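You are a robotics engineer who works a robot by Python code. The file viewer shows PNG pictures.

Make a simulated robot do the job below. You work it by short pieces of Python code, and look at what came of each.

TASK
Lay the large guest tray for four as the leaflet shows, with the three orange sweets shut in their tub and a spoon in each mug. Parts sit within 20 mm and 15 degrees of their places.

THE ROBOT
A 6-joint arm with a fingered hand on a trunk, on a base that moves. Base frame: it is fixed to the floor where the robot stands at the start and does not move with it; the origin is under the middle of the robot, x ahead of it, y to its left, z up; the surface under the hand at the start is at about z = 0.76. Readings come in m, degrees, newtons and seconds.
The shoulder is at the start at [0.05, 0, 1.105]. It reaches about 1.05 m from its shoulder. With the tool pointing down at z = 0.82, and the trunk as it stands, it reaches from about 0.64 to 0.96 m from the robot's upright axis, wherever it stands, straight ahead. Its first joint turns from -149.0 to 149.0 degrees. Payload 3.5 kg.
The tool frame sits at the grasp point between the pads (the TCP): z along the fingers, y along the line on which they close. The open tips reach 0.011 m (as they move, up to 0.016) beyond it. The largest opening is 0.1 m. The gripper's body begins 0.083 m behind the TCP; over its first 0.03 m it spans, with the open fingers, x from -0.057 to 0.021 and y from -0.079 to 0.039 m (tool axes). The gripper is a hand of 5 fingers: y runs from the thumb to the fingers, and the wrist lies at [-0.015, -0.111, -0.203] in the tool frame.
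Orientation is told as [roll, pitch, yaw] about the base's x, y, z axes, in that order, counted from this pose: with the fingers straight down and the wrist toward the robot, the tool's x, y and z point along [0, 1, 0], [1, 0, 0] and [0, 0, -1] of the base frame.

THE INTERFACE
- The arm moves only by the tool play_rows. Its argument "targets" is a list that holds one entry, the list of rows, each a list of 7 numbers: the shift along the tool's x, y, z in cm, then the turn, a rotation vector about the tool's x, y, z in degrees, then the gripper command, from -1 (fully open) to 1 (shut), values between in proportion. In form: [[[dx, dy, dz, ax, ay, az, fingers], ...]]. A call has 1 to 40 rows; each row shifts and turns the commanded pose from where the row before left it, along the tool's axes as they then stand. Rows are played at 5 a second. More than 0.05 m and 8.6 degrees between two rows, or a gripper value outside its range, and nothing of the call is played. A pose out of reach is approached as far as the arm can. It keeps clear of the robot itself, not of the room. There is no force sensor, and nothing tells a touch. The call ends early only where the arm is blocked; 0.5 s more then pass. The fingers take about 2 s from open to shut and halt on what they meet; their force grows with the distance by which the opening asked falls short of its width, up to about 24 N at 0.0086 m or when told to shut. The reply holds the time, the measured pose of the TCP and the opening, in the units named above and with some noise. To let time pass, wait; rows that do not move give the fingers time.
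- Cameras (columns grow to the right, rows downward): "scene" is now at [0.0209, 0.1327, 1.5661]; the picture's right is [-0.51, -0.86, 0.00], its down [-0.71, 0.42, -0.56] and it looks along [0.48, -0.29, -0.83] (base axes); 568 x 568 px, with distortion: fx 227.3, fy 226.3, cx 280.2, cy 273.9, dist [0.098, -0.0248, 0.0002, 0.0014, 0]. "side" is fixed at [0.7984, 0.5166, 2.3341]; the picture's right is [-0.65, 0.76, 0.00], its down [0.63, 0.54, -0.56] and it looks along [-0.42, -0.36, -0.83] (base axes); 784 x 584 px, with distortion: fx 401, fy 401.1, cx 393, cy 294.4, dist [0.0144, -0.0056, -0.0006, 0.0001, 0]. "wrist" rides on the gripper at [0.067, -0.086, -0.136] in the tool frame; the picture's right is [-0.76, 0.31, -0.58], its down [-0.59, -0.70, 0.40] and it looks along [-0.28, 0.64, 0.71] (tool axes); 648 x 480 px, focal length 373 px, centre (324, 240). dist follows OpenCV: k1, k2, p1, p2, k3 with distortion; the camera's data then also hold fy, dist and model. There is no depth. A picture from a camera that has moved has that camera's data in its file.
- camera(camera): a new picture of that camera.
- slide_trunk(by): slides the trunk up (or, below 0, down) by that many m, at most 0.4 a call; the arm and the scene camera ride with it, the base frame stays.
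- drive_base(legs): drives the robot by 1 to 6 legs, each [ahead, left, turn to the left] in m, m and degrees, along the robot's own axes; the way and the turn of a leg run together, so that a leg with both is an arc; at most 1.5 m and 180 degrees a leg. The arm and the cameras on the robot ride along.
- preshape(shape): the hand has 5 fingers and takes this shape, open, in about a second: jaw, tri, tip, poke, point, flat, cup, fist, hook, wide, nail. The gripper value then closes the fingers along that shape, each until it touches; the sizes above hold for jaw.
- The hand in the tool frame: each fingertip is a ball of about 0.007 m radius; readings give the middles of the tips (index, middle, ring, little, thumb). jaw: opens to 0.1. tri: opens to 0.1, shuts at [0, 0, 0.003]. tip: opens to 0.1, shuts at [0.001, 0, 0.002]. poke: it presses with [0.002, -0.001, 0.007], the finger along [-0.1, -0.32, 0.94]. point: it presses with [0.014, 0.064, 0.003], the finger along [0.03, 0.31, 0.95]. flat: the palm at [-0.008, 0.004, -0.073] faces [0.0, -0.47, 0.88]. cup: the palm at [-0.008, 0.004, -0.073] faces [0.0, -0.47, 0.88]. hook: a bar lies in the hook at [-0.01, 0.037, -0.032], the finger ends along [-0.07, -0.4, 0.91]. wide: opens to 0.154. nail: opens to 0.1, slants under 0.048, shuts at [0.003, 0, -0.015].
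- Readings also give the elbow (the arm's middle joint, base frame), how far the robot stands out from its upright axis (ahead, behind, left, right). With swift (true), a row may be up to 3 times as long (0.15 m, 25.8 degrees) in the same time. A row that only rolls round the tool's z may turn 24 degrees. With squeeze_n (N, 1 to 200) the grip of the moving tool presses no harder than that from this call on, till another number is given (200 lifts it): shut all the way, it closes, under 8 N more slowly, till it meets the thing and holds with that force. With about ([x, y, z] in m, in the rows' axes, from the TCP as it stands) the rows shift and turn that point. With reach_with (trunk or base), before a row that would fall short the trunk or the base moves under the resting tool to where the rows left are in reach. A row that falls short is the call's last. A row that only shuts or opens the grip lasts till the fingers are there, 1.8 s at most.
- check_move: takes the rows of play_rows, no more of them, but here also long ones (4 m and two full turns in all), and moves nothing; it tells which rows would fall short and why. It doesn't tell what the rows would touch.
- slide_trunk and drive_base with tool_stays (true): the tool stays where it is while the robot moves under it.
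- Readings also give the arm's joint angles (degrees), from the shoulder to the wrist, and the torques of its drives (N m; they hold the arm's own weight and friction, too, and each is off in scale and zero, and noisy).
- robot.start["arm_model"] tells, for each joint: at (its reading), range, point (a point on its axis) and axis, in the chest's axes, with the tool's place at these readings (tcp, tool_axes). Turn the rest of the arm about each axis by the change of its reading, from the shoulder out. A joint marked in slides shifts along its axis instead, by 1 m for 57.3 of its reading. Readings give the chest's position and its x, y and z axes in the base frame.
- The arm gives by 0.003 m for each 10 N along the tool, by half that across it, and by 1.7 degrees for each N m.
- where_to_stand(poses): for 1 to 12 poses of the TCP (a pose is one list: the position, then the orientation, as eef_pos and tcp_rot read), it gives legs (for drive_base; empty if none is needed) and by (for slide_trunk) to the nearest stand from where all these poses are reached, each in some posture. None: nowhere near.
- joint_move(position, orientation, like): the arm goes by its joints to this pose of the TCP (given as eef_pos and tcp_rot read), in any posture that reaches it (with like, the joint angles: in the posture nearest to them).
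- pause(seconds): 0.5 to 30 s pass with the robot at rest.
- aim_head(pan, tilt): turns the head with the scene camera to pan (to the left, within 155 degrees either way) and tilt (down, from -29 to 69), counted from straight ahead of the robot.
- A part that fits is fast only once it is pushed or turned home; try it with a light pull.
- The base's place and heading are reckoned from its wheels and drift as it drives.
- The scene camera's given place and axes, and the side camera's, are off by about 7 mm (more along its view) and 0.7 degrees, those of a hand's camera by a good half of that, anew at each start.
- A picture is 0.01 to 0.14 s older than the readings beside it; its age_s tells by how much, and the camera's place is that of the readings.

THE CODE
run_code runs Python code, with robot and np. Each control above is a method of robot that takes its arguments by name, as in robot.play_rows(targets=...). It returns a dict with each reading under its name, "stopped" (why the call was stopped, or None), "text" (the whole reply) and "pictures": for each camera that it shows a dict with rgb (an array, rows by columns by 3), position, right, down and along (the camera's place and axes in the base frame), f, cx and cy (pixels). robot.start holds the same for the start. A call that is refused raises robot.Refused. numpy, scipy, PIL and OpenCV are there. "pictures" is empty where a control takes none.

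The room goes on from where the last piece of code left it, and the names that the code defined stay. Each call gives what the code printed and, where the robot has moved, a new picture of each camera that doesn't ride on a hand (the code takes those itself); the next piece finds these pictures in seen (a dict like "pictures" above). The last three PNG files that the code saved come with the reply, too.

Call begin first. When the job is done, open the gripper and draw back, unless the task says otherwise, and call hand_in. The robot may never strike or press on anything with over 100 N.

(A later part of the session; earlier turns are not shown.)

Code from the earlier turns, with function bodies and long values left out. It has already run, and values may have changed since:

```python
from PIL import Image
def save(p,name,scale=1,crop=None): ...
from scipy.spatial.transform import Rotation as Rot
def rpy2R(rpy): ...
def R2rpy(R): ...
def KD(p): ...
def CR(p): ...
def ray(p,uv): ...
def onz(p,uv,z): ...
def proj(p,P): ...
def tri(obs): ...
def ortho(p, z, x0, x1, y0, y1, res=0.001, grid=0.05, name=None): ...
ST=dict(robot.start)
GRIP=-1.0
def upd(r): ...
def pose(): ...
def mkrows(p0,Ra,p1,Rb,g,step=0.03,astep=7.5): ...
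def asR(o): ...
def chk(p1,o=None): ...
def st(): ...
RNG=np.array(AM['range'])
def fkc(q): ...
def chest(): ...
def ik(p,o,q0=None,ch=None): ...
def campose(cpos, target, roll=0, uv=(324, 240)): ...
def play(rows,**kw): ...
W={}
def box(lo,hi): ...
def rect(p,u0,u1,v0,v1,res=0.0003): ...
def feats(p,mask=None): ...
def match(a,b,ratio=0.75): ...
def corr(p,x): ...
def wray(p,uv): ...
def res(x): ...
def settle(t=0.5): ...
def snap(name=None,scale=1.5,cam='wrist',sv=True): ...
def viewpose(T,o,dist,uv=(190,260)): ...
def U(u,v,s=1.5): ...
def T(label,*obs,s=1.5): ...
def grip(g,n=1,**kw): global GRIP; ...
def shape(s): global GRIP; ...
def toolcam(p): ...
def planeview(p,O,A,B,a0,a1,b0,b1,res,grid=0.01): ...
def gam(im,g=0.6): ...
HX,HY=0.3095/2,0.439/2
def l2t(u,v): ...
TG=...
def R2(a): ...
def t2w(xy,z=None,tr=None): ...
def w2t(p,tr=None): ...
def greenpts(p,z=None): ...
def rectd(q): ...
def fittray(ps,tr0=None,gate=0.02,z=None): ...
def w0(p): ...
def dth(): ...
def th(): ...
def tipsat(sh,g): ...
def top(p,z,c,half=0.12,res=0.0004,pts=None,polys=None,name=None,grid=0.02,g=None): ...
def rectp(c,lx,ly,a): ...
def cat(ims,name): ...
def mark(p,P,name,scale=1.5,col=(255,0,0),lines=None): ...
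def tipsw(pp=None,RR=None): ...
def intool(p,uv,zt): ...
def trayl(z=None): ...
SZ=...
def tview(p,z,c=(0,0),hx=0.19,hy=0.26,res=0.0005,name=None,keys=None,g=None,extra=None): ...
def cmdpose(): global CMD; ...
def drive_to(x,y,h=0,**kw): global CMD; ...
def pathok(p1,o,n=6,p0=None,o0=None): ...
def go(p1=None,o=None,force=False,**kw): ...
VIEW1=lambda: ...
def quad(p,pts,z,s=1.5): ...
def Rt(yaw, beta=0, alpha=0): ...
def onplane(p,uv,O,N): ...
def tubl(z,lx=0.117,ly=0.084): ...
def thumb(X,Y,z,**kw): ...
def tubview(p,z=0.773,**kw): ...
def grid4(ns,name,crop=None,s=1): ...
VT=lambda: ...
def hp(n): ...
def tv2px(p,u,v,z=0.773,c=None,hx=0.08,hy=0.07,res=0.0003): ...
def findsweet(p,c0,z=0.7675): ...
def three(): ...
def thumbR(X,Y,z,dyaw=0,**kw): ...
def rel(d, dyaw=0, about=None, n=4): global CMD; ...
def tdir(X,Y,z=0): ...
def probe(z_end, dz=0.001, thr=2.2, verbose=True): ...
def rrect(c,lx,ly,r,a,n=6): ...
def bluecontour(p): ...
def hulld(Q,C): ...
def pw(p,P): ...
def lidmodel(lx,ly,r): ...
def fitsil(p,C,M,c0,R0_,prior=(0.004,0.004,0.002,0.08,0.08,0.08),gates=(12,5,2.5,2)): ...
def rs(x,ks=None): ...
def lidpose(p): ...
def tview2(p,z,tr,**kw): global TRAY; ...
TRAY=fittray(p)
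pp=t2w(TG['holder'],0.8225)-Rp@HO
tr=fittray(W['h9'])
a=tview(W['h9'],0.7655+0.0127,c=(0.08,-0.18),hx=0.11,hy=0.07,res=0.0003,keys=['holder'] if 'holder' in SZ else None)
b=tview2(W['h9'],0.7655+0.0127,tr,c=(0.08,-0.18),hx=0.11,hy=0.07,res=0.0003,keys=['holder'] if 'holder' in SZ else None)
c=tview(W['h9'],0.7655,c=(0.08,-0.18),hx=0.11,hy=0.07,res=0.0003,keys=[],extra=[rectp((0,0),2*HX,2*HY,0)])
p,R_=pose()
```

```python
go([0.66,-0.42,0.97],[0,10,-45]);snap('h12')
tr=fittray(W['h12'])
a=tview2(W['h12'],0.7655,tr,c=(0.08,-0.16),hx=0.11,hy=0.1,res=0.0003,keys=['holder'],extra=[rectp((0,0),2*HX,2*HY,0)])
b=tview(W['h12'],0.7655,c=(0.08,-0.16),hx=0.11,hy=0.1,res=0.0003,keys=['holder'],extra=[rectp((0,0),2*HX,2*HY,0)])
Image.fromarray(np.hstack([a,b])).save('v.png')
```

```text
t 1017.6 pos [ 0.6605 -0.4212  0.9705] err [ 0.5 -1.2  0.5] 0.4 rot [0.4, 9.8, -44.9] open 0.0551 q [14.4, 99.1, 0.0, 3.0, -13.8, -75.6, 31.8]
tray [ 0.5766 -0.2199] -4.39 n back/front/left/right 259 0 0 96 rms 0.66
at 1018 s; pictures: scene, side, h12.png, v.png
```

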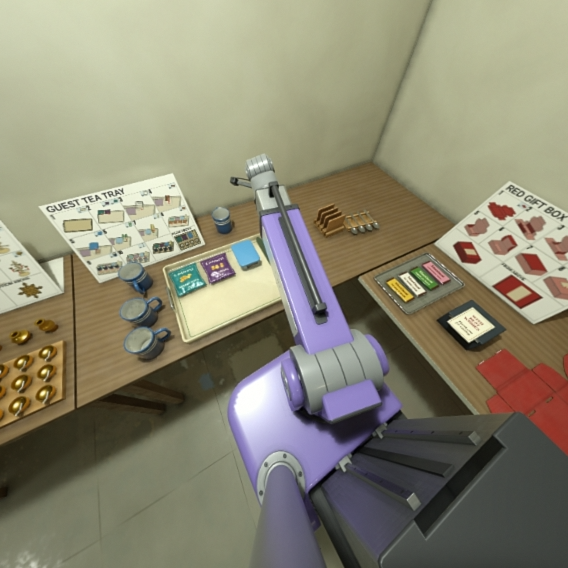

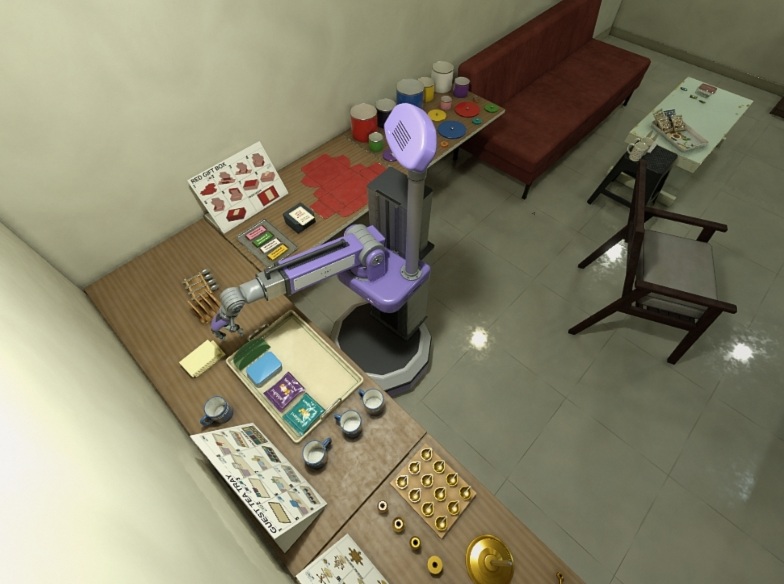

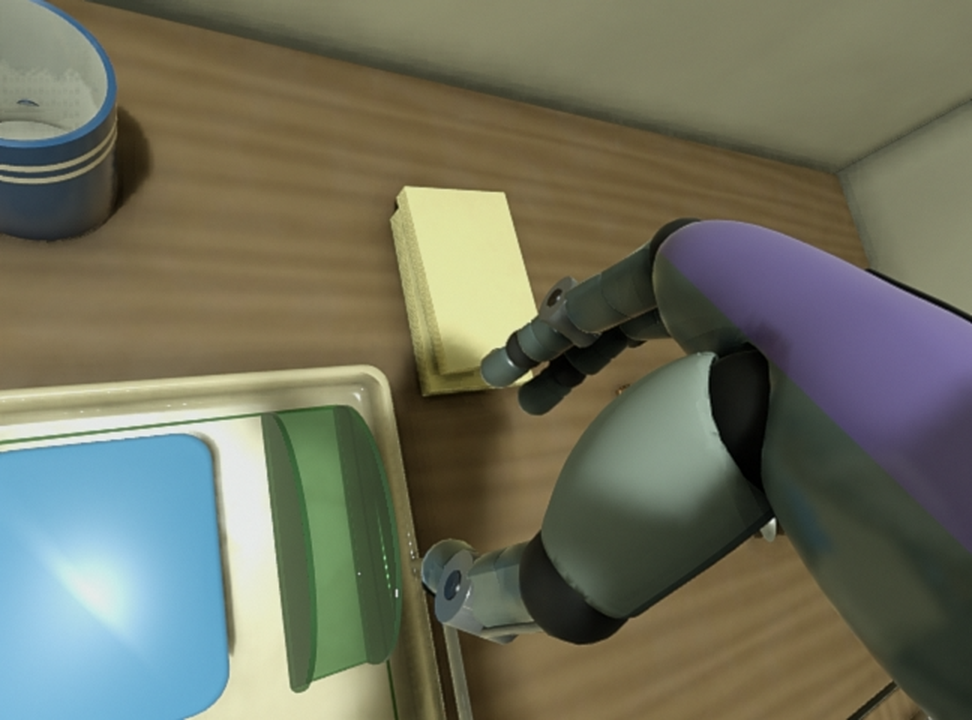

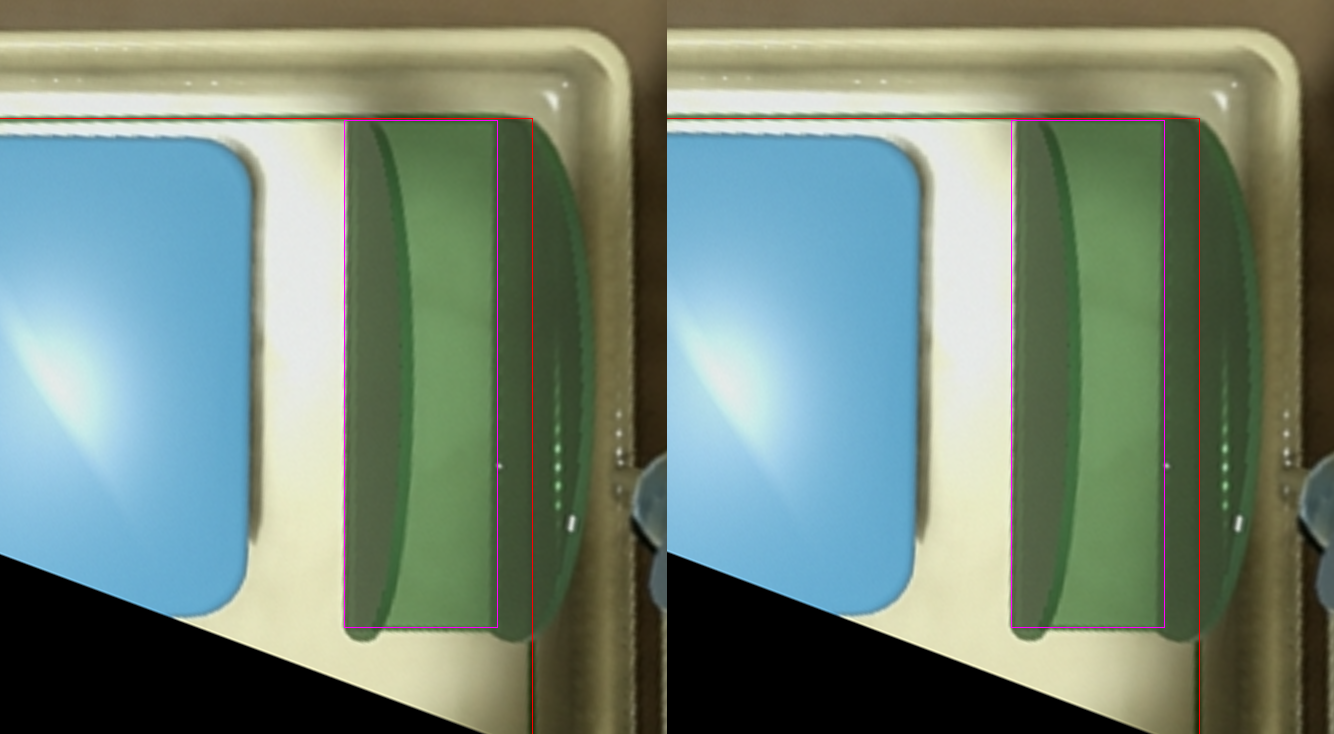

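```python
T('top bl',('h11',12,118),('h12',405,187));T('top br',('h11',137,43),('h12',504,192))
for lab,uv in dict(bl=(12,118),br=(137,43),fr=(351,202),fl=(281,295)).items(): print(lab,onz(W['h11'],U(*uv),0.793))
for lab,uv in dict(bl=(31,155),fr=(354,236),fl=(279,326)).items(): print('low',lab,onz(W['h11'],U(*uv),0.776))
NC=np.array([0.79,-0.552,0.79])
for i,(o,d) in enumerate([([0,10,-45],0.27),([0,-10,-20],0.27),([0,25,-70],0.27)]):
    p,R_=viewpose(NC,o,d,uv=(200,200));print(p,ik(p,R_))
```

```text
top bl [ 0.8612 -0.5188  0.79  ] [0. 0.]
top br [ 0.8602 -0.6081  0.7898] [0.5 0.5]
bl [ 0.8596 -0.5167  0.793 ]
br [ 0.858  -0.6044  0.793 ]
fr [ 0.7191 -0.6023  0.793 ]
fl [ 0.7215 -0.5136  0.793 ]
low bl [ 0.8511 -0.5162  0.776 ]
low fr [ 0.7058 -0.5957  0.776 ]
low fl [ 0.7134 -0.507   0.776 ]
[ 0.7012 -0.5726  0.8841] (array([ 27.1081,  89.8206,   0.    ,   7.963 ,  -9.1854, -64.284 ,  20.5333]), np.float64(3.330745228465319e-11))
[ 0.6908 -0.5982  0.8619] (array([ 34.138 ,  83.5936,   0.    ,   4.6918,  16.0274, -38.4821, -22.0581]), np.float64(2.9634252288821586e-14))
[ 0.7097 -0.5576  0.8933] (array([ 26.4762,  91.6243,   0.    ,  11.1248,  -8.3993, -82.9892,  44.4493]), np.float64(1.1975137391029742e-14))
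at 1018 s; pictures: none, as the robot has not moved
```

```python
for i,(o,d) in enumerate([([0,10,-45],0.27),([0,-10,-20],0.29),([0,25,-70],0.27)]):
    p,R_=viewpose(NC,o,d,uv=(200,200));go(p,R_);snap('n%d'%(4+i))
```

```text
t 1020.0 pos [ 0.7012 -0.5727  0.8827] err [-0.  -0.1 -1.4] 0.2 rot [-0.1, 10.1, -45.1] open 0.0551 q [27.1, 89.8, 0.0, 8.0, -9.2, -64.3, 20.5]
t 1022.0 pos [ 0.6774 -0.5947  0.8767] err [ 0.1 -0.8  0.7] 0.2 rot [0.1, -9.9, -19.9] open 0.0551 q [34.6, 85.0, 0.0, 3.8, 16.3, -40.2, -22.3]
t 1024.7 pos [ 0.7099 -0.5567  0.8924] err [ 0.2  0.9 -0.9] 0.1 rot [0.1, 25.1, -70.0] open 0.0551 q [26.5, 91.6, 0.0, 11.1, -8.3, -83.1, 44.4]
at 1025 s; pictures: scene, side, n4.png, n5.png, n6.png
```

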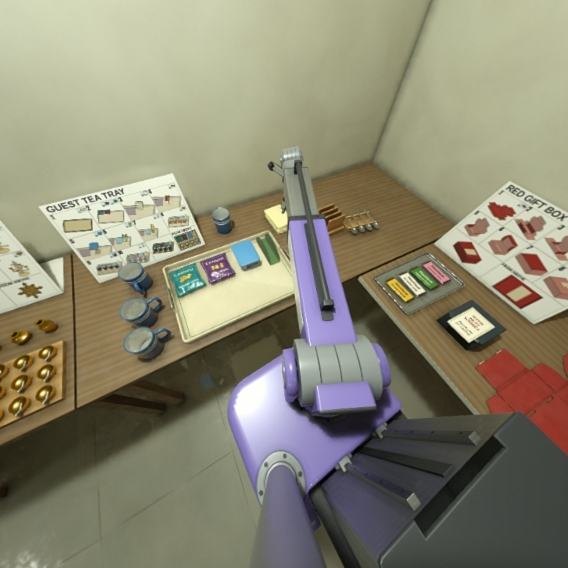

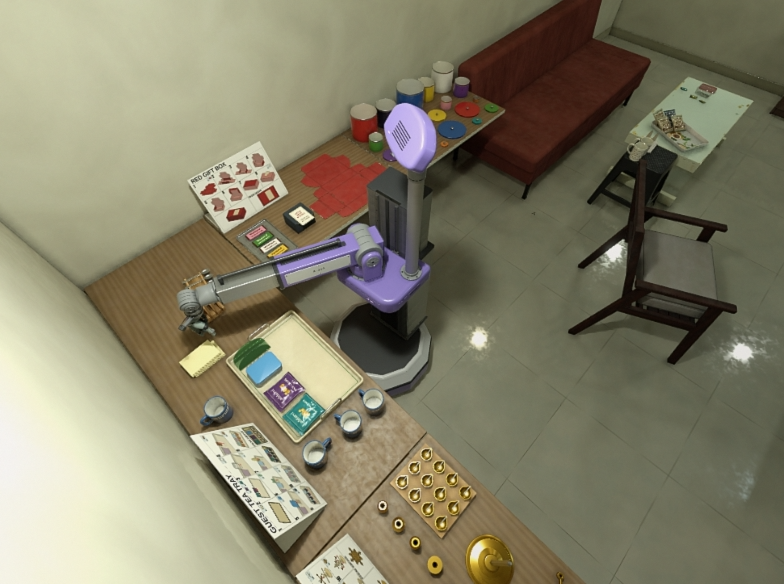

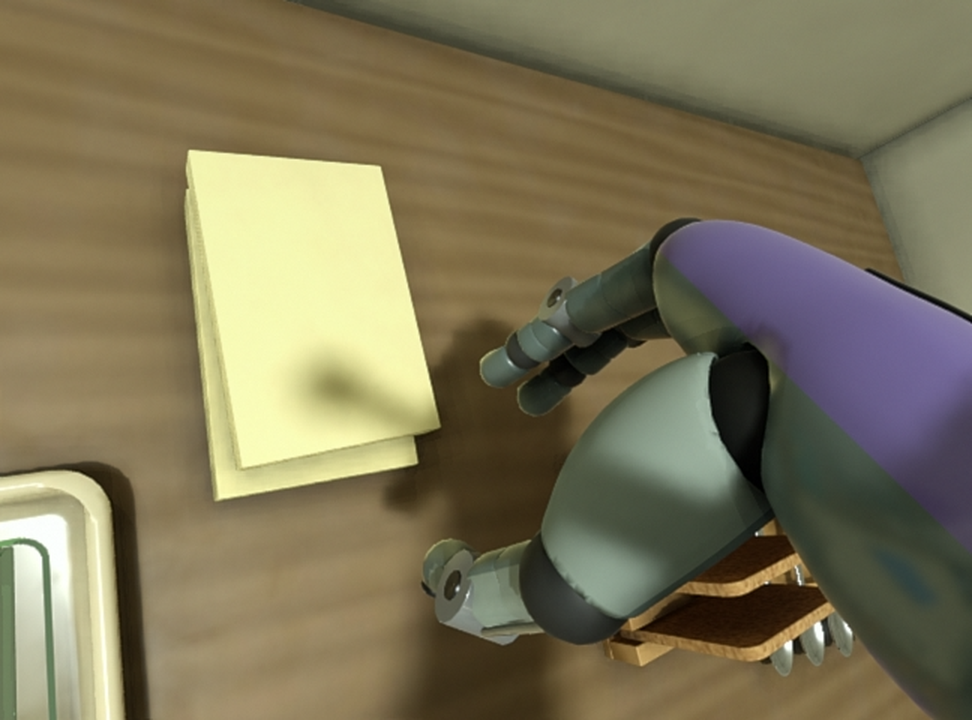

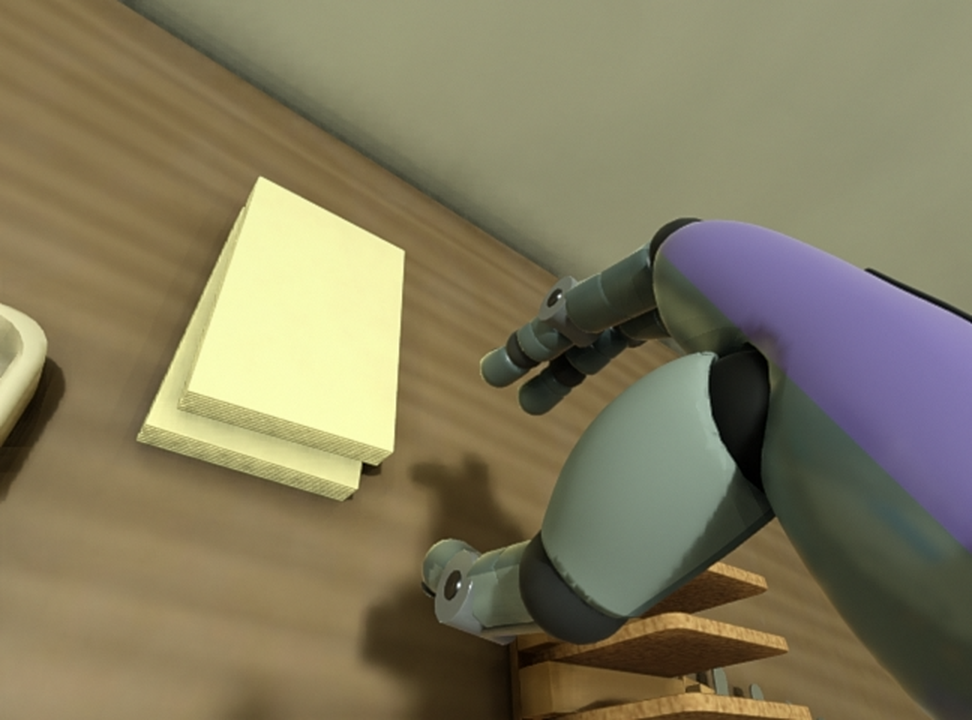

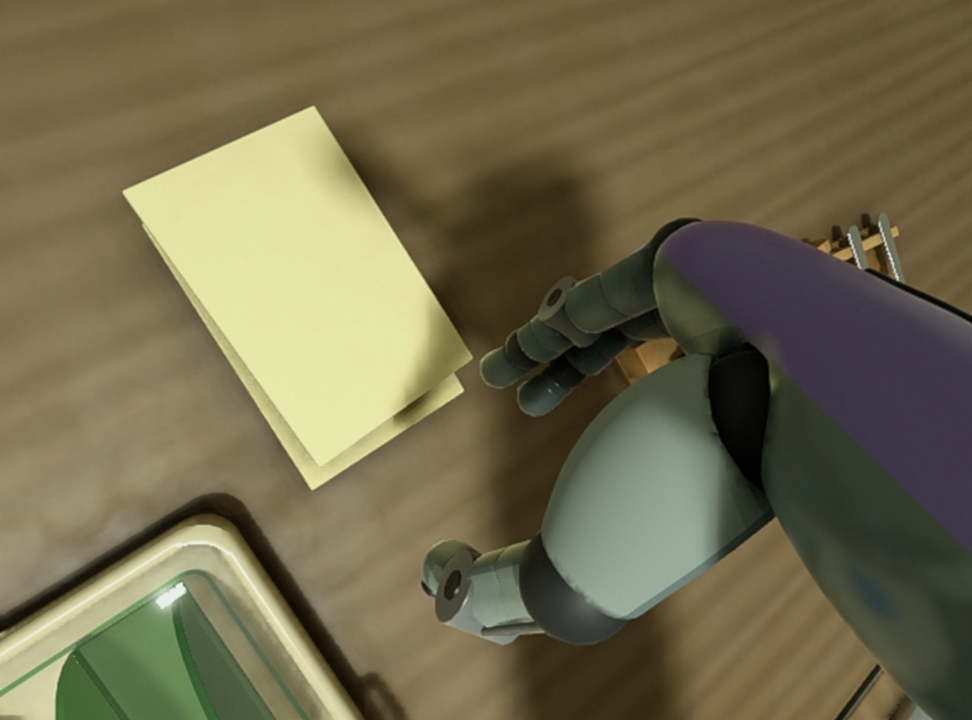

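```python
bl=T('top bl',('h11',12,118),('h12',405,187),('n4',189,150),('n5',260,177),('n6',123,192))
br=T('top br',('h11',137,43),('h12',504,192),('n4',381,166),('n5',405,251),('n6',315,106))
fr=T('top fr',('h11',351,202),('n4',440,427),('n5',393,452),('n6',472,357))
fl=T('top fl',('h11',281,295),('n4',242,468),('n5',186,391),('n6',320,465))
lfl=T('low fl',('h11',279,326),('n4',216,500),('n5',143,425),('n6',313,490))
lfr=T('low fr',('h11',354,236),('n4',417,463),('n5',358,487),('n6',463,391))
lbl=T('low bl',('h11',31,155),('n4',186,190),('n5',243,207))
T('low fl bottom',('h11',275,337),('n5',137,440))
print(np.linalg.norm(bl-br),np.linalg.norm(fl-fr),np.linalg.norm(bl-fl),np.linalg.norm(br-fr))
print(np.degrees(np.arctan2(*(bl-fl+br-fr)[[1,0]])),np.degrees(np.arctan2(*(lbl-lfl)[[1,0]])),np.degrees(np.arctan2(*(lfl-lfr)[[1,0]]))-90)
for g in [-1,-0.9,-0.8,-0.7]: print(g,tipsat('wide',g).round(4).tolist())
```

```text
top bl [ 0.8603 -0.5173  0.7918] [0.2 0.5 0.7 0.7 0.2]
top br [ 0.8595 -0.607   0.7911] [0.6 0.4 0.5 0.2 0.4]
top fr [ 0.72   -0.6045  0.7906] [0.9 0.1 0.1 0.7]
top fl [ 0.7216 -0.515   0.7899] [0.6 0.4 0.7 0.7]
low fl [ 0.7122 -0.5062  0.7752] [1.6 1.  1.2 0.6]
low fr [ 0.7062 -0.5949  0.7765] [0.4 0.2 0.1 0.3]
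low bl [ 0.8508 -0.5157  0.7757] [0.7 0.3 0.6]
low fl bottom [ 0.7112 -0.5067  0.7632] [0.7 0.7]
0.08969956240029753 0.08948689827309304 0.1386864278792392 0.1395619630982656
-1.0097598330217148 -3.9355879223858854 -3.896609172690262
-1 [[0.0066, 0.0819, -0.0202], [-0.0107, 0.0838, -0.0158], [-0.0279, 0.0836, -0.0195], [-0.047, 0.0758, -0.042], [0.0002, -0.0856, -0.0143]]
-0.9 [[0.0063, 0.0772, -0.0163], [-0.011, 0.0799, -0.0124], [-0.0274, 0.0802, -0.0161], [-0.0463, 0.0731, -0.0388], [0.0003, -0.0817, -0.0115]]
-0.8 [[0.006, 0.0725, -0.0124], [-0.0113, 0.076, -0.0089], [-0.0269, 0.0768, -0.0128], [-0.0456, 0.0704, -0.0356], [0.0004, -0.0778, -0.0086]]
-0.7 [[0.0058, 0.0686, -0.0093], [-0.0112, 0.072, -0.0059], [-0.0267, 0.0731, -0.0097], [-0.045, 0.0674, -0.0324], [0.0003, -0.074, -0.0059]]
at 1025 s; pictures: none, as the robot has not moved
```

```python
go([0.79,-0.535,0.90],Rt(-1,-22))
shape('wide');WT={}
for g in [-1,-0.85,-0.8,-0.75,-0.7]:
    grip(g,n=2);WT[g]=np.array(ST['fingertips']);print(g,ST['opening'] if 'opening' in ST else [ (k,v) for k,v in ST.items() if 'open' in k],WT[g].round(4).tolist())
grip(-1)
TRAY=np.array([0.576,-0.220,np.radians(-4.25)])
for b in [-22,0,30,68]:
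    for z in [0.85,0.95]:
        print(b,z,ik(t2w((0.078,-0.176),z),Rt(th(),b)))
print(RNG)
snap('n7')
```

```text
t 1027.8 pos [ 0.7909 -0.536   0.9   ] err [ 0.9 -1.   0. ] 0.1 rot [-22.1, -0.1, -1.0] open 0.0551 q [20.6, 88.9, 0.0, 8.8, -6.9, -46.8, -23.7]
-1 0.1536 [[0.0064, 0.0824, -0.0196], [-0.0115, 0.0839, -0.0164], [-0.0272, 0.0834, -0.0199], [-0.047, 0.0754, -0.0425], [0.0005, -0.0847, -0.0137]]
-0.85 0.1439 [[0.0053, 0.0771, -0.0152], [-0.01, 0.0782, -0.0108], [-0.028, 0.0792, -0.0141], [-0.0458, 0.0716, -0.0365], [-0.0006, -0.0806, -0.0104]]
-0.8 0.1379 [[0.0057, 0.0749, -0.0131], [-0.0108, 0.076, -0.01], [-0.0277, 0.0773, -0.0132], [-0.0452, 0.0701, -0.0349], [-0.0004, -0.0766, -0.0088]]
-0.75 0.1347 [[0.007, 0.0734, -0.0123], [-0.0109, 0.0747, -0.0064], [-0.0283, 0.0752, -0.0108], [-0.045, 0.0691, -0.0344], [0.0002, -0.0759, -0.0073]]
-0.7 0.1307 [[0.0056, 0.0703, -0.0098], [-0.011, 0.0736, -0.0061], [-0.0286, 0.0737, -0.0093], [-0.0443, 0.0664, -0.0316], [-0.0001, -0.0735, -0.0036]]
-22 0.85 (array([ 10.0917,  82.9293,   0.    ,   0.    , -20.1515, -46.1195,  -3.335 ]), np.float64(1.63077333762284))
-22 0.95 (array([ 10.1223,  95.3333,   0.    ,   0.    , -16.8881, -58.1636,  -8.453 ]), np.float64(1.7605773519505756))
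0 0.85 (array([ 19.6577,  83.9356,   0.    ,   0.    ,  11.8888, -49.042 , -19.949 ]), np.float64(0.5681200188711018))
0 0.95 (array([ 19.6375,  96.0273,   0.    ,   0.    ,  10.2112, -60.9604, -17.0874]), np.float64(0.5760696257773754))
30 0.85 (array([ 30.6018,  80.3593,   0.    ,   1.8566,  45.0512, -61.3779, -31.2835]), np.float64(4.853311743979066e-10))
30 0.95 (array([ 30.5958,  91.6096,   0.    ,   1.4489,  41.5211, -69.5806, -22.8081]), np.float64(2.5951131918719578e-14))
68 0.85 (array([ 38.1485,  70.589 ,   0.    ,   5.5762,  75.2099, -79.0608, -30.8192]), np.float64(8.710887095039794e-15))
68 0.95 (array([ 38.1441,  80.4224,   0.    ,   4.1323,  73.6038, -81.7073, -21.2127]), np.float64(1.2684034514754794e-10))
[[-147.  147.]
 [  38.  138.]
 [   0.    0.]
 [   0.   19.]
 [-164.  164.]
 [-115.  115.]
 [-172.  172.]]
at 1037 s; pictures: scene, side, n7.png
```

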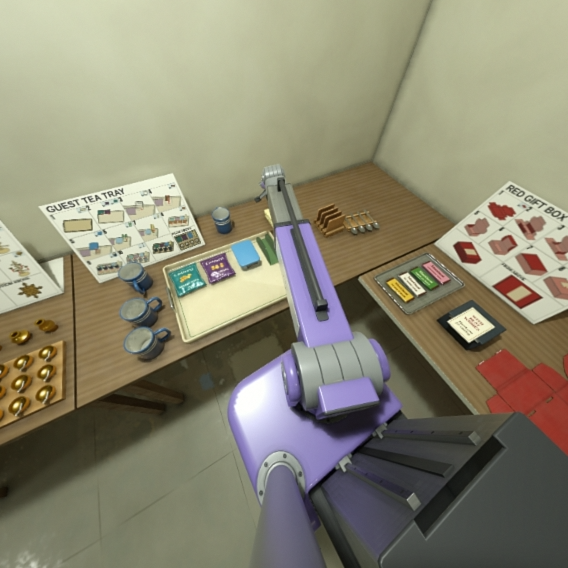

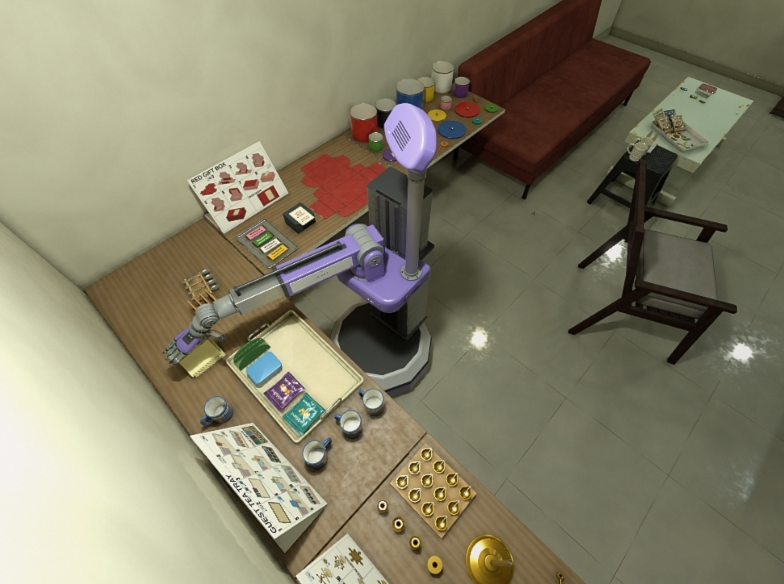

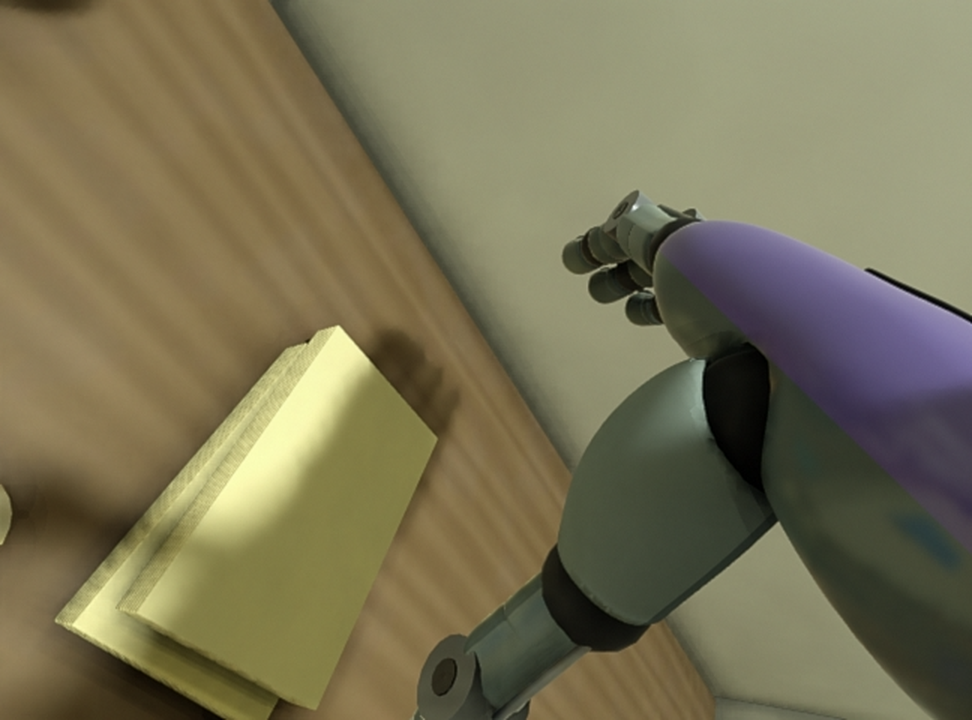

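```python
def Rz(a): return Rot.from_euler('z',a,degrees=True).as_matrix()
def Rx(a): return Rot.from_euler('x',a,degrees=True).as_matrix()
def Ry(a): return Rot.from_euler('y',a,degrees=True).as_matrix()
NT=np.array([[0.006,0.0752,-0.0133],[-0.0108,0.0762,-0.0098],[-0.0277,0.0765,-0.013],[-0.0452,0.070,-0.035],[0,-0.0775,-0.009]])
def npose(c,ang,zthumb,tau=18,pitch=2.5,edge=0.012):
    R=Rz(ang)@Ry(pitch)@Rt(0,-tau)
    t=NT@R.T;tl=t@Rz(ang)   # in pack axes
    off=np.array([-(tl[4,0]+(tl[0,0]+tl[1,0])/2)/2,0.0448-edge-tl[4,1],0])
    p=np.r_[c[:2],0]+Rz(ang)@off;p[2]=zthumb-t[4,2]
    return p,R
N1=(bl+br+fl+fr)/4;N1[2]=0.7832
pg,Rg=npose(N1,-1.0,0.7855);print(pg,R2rpy(Rg),(pg+NT@Rg.T).round(4))
go(pg+[0,0,0.03],Rg);snap('n8',sv=False)
def packlines(c,R):
    L=[]
    for z in (0.00775,-0.00775): L.append(c+np.array([[0.0697,0.0448,z],[0.0697,-0.0448,z],[-0.0697,-0.0448,z],[-0.0697,0.0448,z]])@R.T)
    return L
mark(W['n8'],tipsw(),'n8.png',lines=packlines(N1,Rz(-1)))
print(tipsw().round(4))
```

```text
[ 0.7913 -0.531   0.7736] [-18.    2.5  -1. ] [[ 0.8671 -0.5225  0.7811]
 [ 0.8679 -0.5395  0.7829]
 [ 0.8683 -0.5546  0.7911]
 [ 0.8628 -0.5644  0.8177]
 [ 0.7143 -0.5268  0.7855]]
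t 1039.2 pos [ 0.7922 -0.5294  0.803 ] err [ 0.9  1.6 -0.6] 0.1 rot [-18.1, 2.6, -1.0] open 0.1537 q [21.0, 81.3, 0.0, 9.9, -3.7, -43.2, -24.1]
[[ 0.8755 -0.5185  0.8156]
 [ 0.8766 -0.5366  0.8177]
 [ 0.8772 -0.5514  0.827 ]
 [ 0.87   -0.5622  0.8551]
 [ 0.708  -0.5232  0.8201]]
at 1039 s; pictures: scene, side, n8.png
```

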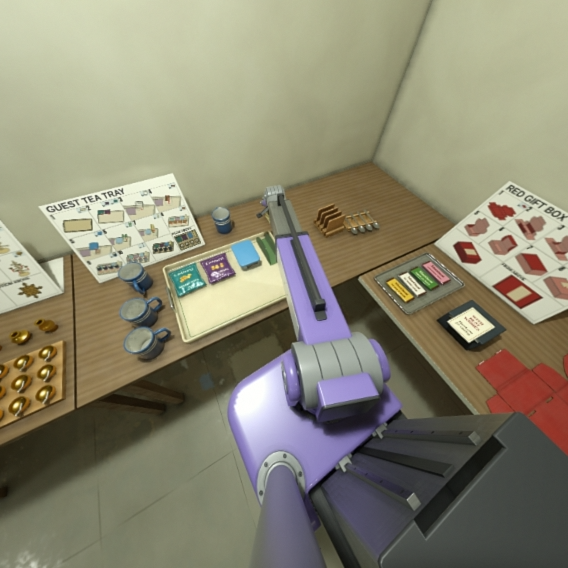

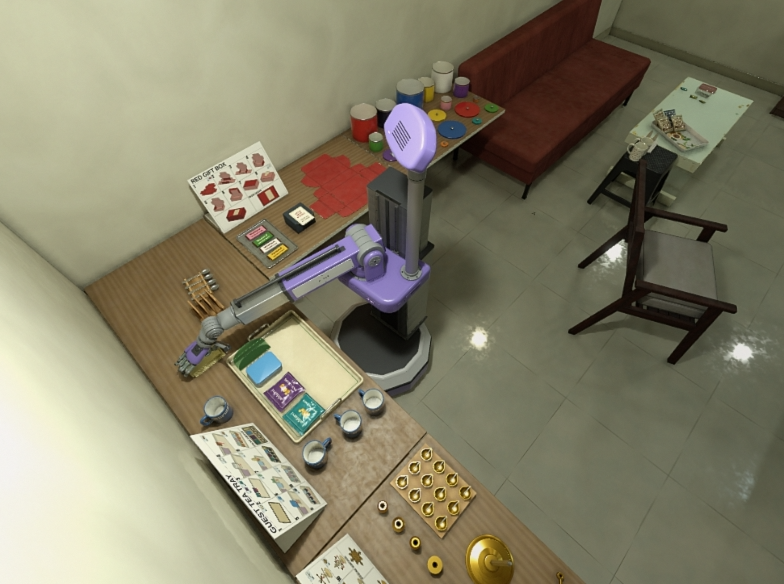

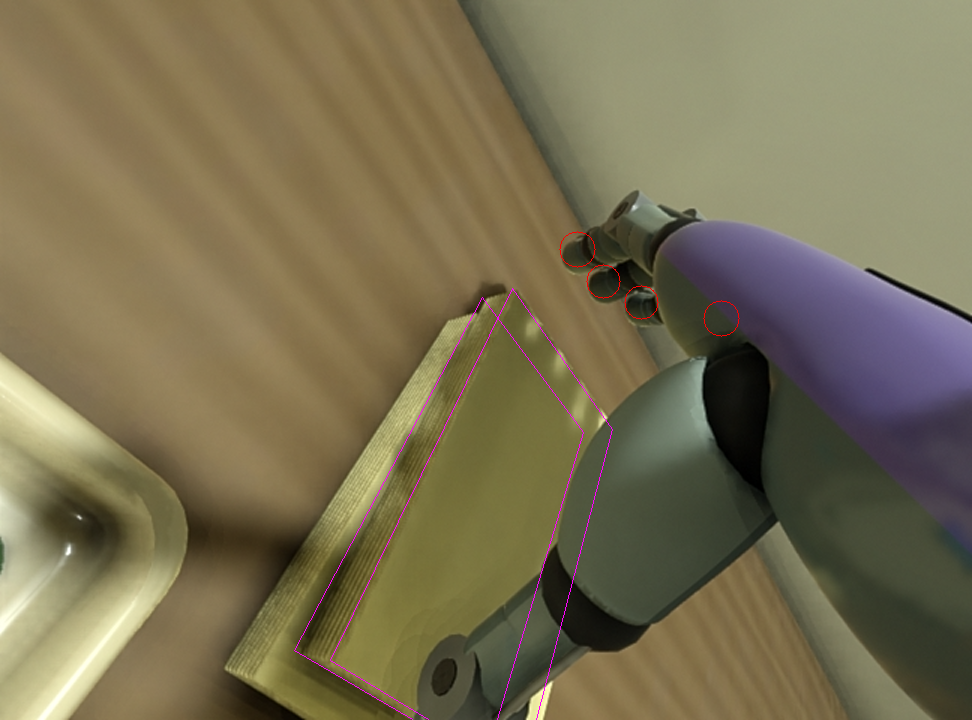

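```python
N1[1]-=0.001;pg,Rg=npose(N1,-1.0,0.7855)
go(pg,Rg,step=0.008);print(tipsw().round(4),ST['joint torques'])
grip(-0.85,squeeze_n=8);print(tipsw().round(4));snap('n9',sv=False)
grip(-0.62,n=3);st();print(tipsw().round(4),np.array(ST['fingertips']).round(4),ST['joint torques'])
snap('n10',sv=False);PG,RG_=pose()
rel([0,0,0.012],n=4);st();print(np.array(ST['fingertips']).round(4));snap('n11',sv=False)
mark(W['n10'],None,'a.png',lines=packlines(N1,Rz(-1)))
mark(W['n11'],None,'b.png',lines=packlines(N1+[0,0,0.012],Rz(-1)))
```

```text
t 1040.9 pos [ 0.7922 -0.531   0.7745] err [0.9 1.  0.9] 0.4 rot [-18.2, 2.8, -1.0] open 0.1537 q [21.2, 78.8, 0.0, 10.3, -3.8, -40.9, -24.1]
[[ 0.8755 -0.52    0.7868]
 [ 0.8767 -0.5382  0.7889]
 [ 0.8773 -0.5529  0.7982]
 [ 0.8702 -0.5637  0.8264]
 [ 0.708  -0.5247  0.7919]] [-1.09, 16.43, -0.24, -5.88, 0.15, 0.58, -0.04]
[[ 0.8717 -0.5199  0.7867]
 [ 0.8703 -0.5383  0.7867]
 [ 0.8685 -0.5553  0.792 ]
 [ 0.8622 -0.5644  0.8175]
 [ 0.708  -0.5249  0.7902]]
t 1043.7 pos [0.7908, -0.531, 0.7746] rot [-18.1, 2.5, -1.0] open 0.1497 q [21.2, 78.9, 0.0, 10.3, -3.8, -40.8, -24.1] base [0.0332, -0.2531, 0.6] trunk [-0.6, 0.11]
[[ 0.8716 -0.52    0.7867]
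 [ 0.8702 -0.5384  0.7867]
 [ 0.8684 -0.5554  0.792 ]
 [ 0.8621 -0.5645  0.8175]
 [ 0.7079 -0.525   0.7902]] [[ 0.0069  0.08   -0.0187]
 [-0.0105  0.0789 -0.0129]
 [-0.0284  0.0772 -0.0126]
 [-0.0449  0.0699 -0.0337]
 [ 0.0006 -0.0836 -0.0128]] [-0.2, 14.82, 0.36, -6.4, 0.04, 0.25, 0.04]
t 1045.5 pos [0.7908, -0.5326, 0.7869] rot [-18.1, 2.5, -1.0] open 0.1359 q [21.2, 79.8, 0.0, 10.1, -3.6, -41.8, -24.3] base [0.0332, -0.2531, 0.6] trunk [-0.6, 0.11]
[[ 0.0064  0.0732 -0.012 ]
 [-0.0115  0.0743 -0.0075]
 [-0.0288  0.0763 -0.0114]
 [-0.0444  0.0653 -0.0291]
 [-0.0004 -0.0756 -0.007 ]]
at 1046 s; pictures: scene, side, a.png, b.png
```

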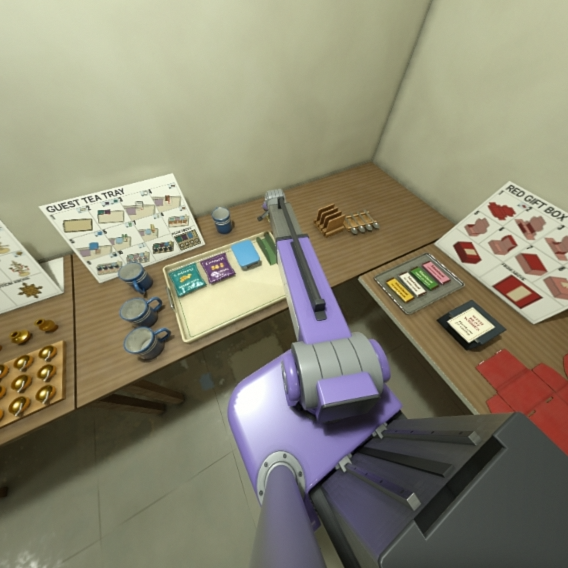

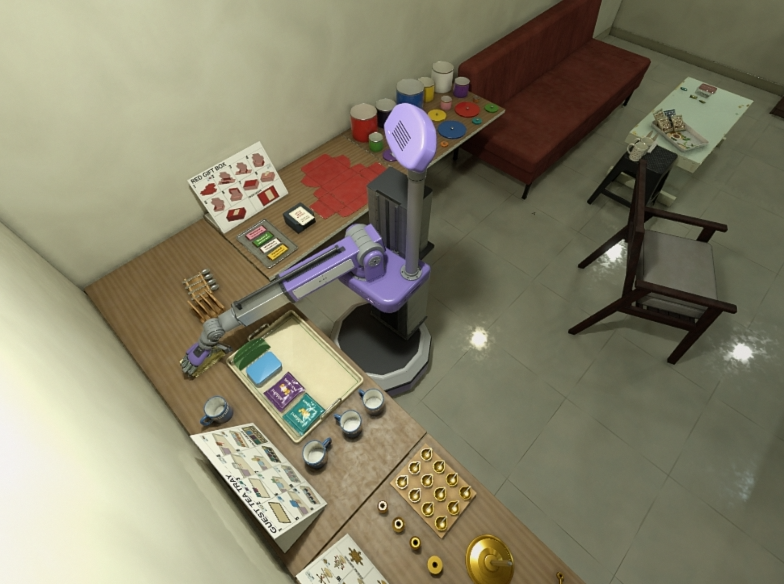

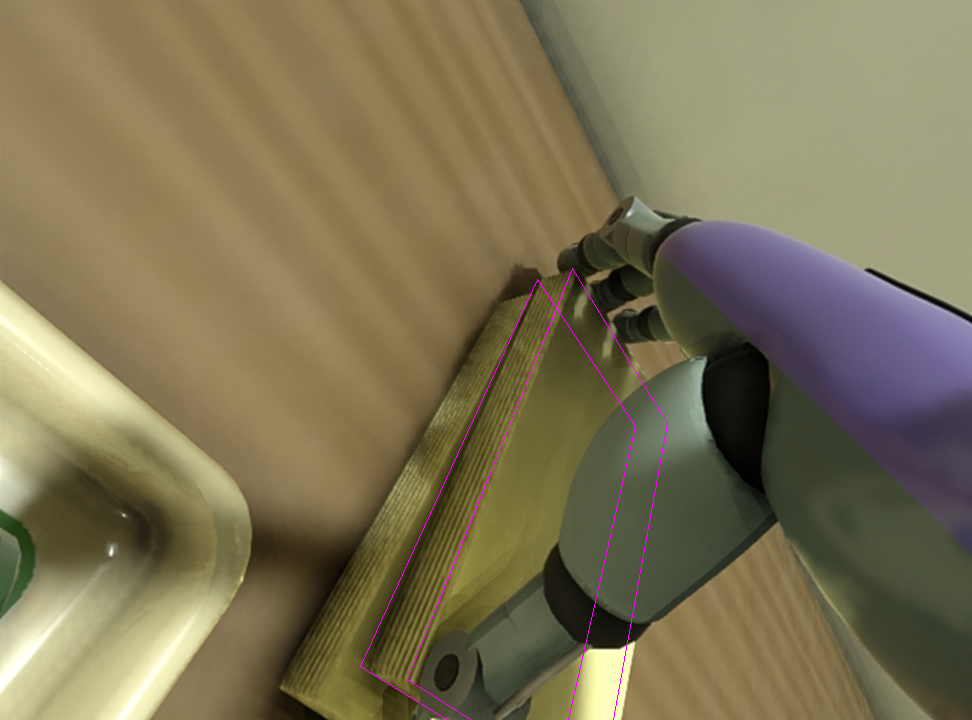

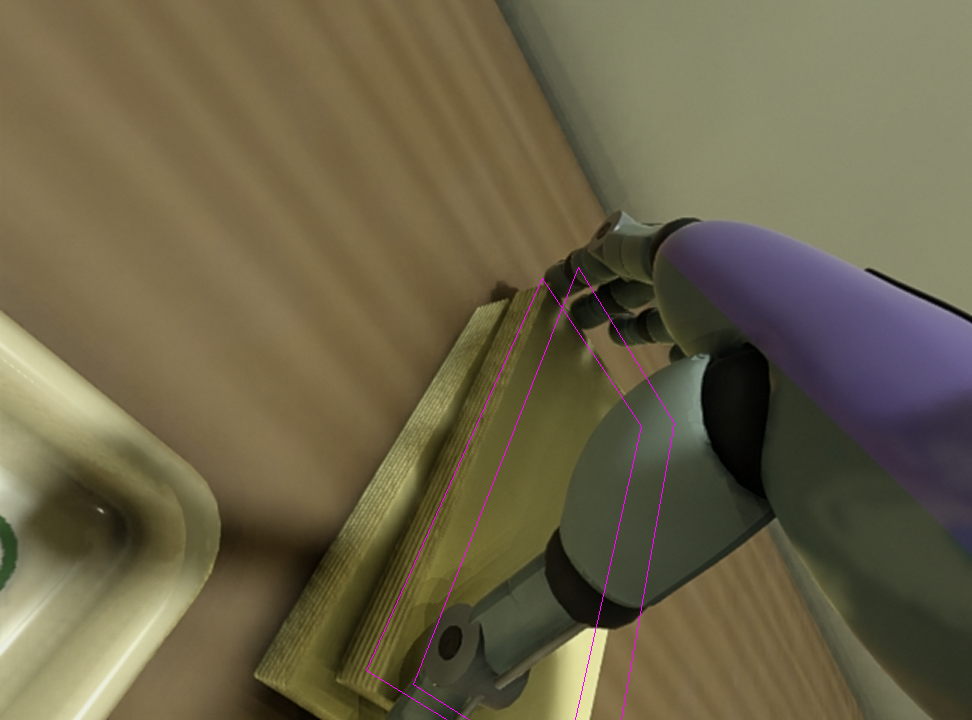

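```python
grip(-1,squeeze_n=200)
p,R_=pose();go(p+[0,0,0.07],R_)
shape('tri');print(np.array(ST['fingertips']).round(4))
p,R_=viewpose(NC,[0,10,-45],0.27,uv=(200,200));go(p,R_);snap('n12',sv=False)
mark(W['n12'],None,'a.png',lines=packlines(N1,Rz(-1))[:1]+packlines(np.array([0.7785,-0.5553,0.7677]),Rz(-3.9))[:1])
for b,p in [(-22,[0.835,-0.562,0.787]),(0,[0.85,-0.562,0.93]),(68,[0.90,-0.562,0.875]),(68,[0.90,-0.562,0.92])]:
    print(b,ik(p,Rt(-91,b)))
for b,p in [(70,[0.89,-0.59,0.84]),(70,[0.89,-0.66,0.87]),(30,[0.8,-0.59,0.95])]:
    print(b,ik(p,Rt(-1,b)))
for b,p in [(-20,t2w(TG['holder'],0.85)),(-20,t2w(TG['holder'],0.95)),(0,t2w(TG['holder'],0.85))]:
    print(b,ik(p,Rt(-94,b)),ik(p,Rt(86,b),q0=[30,85,0,4,40,-80,-90]))
print(onz(W['n4'],U(500,60),0.76),onz(W['n4'],U(700,120),0.76),onz(W['n4'],U(860,157),0.76))
```

```text
t 1049.0 pos [ 0.7912 -0.531   0.8534] err [-0.4  0.7 -1.1] 0.1 rot [-18.2, 2.6, -1.0] open 0.1534 q [21.2, 85.8, 0.0, 9.6, -3.3, -47.6, -24.7]
[[ 0.0085  0.0571 -0.0012]
 [-0.0086  0.0573  0.0036]
 [-0.0241 -0.0167 -0.0384]
 [-0.0353 -0.0121 -0.0393]
 [ 0.0019 -0.0575  0.0042]]
t 1052.4 pos [ 0.7013 -0.5737  0.8842] err [ 0.1 -1.1  0.1] 0.4 rot [0.3, 9.8, -45.0] open 0.0994 q [27.3, 89.9, 0.0, 7.9, -8.8, -64.2, 20.3]
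-22 (array([ 14.1589,  81.6305,   0.    ,  19.    , -40.8407, -89.6031,  72.5087]), np.float64(2.8566586424976124))
0 (array([ 15.132 ,  92.1151,   0.    ,  17.1088, -36.1063, -83.5461,  77.8181]), np.float64(3.358059357836348e-09))
68 (array([ 17.733 ,  75.6535,   0.    ,  11.1414, -79.1204, -22.2231, 161.7677]), np.float64(2.6593469175060194e-14))
68 (array([ 17.7289,  79.4143,   0.    ,  10.5836, -70.4457, -23.2167, 152.3676]), np.float64(6.820741704669987e-11))
70 (array([ 37.974 ,  76.5317,   0.    ,  19.    ,  75.0206, -76.4388, -24.7936]), np.float64(6.6452244164651395))
70 (array([ 41.5558,  78.9898,   0.    ,  19.    ,  74.1601, -77.0554, -23.3125]), np.float64(9.567013085211764))
30 (array([ 37.1647,  91.0932,   0.    ,  15.5389,  44.0884, -75.8875, -30.7092]), np.float64(4.126355096435623e-14))
-20 (array([   5.1579,   84.6131,    0.    ,    8.2266,  -38.1156, -101.2256,   80.5923]), np.float64(4.4127639924517554e-11)) (array([  28.7409,   84.0473,    0.    ,    4.7142,   41.4977,  -85.368 , -124.9763]), np.float64(3.833532581162099e-14))
-20 (array([   5.1484,   93.8209,    0.    ,    8.1468,  -39.6464, -108.4055,   74.6238]), np.float64(1.355390371851823e-11)) (array([  28.7329,   94.2641,    0.    ,    4.6256,   41.4041,  -93.0301, -118.2125]), np.float64(2.3435631768144764e-12))
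0 (array([  5.238 ,  84.662 ,   0.    ,   4.1778, -37.191 , -85.2998,  92.6677]), np.float64(8.665612133987187e-12)) (array([  26.0914,   85.3126,    0.    ,    8.3727,   34.4702,  -98.8901, -110.2516]), np.float64(3.687530314791393e-14))
[ 0.9746 -0.7413  0.76  ] [ 0.9533 -0.9712  0.76  ] [ 0.9404 -1.3001  0.76  ]
at 1052 s; pictures: scene, side, a.png
```

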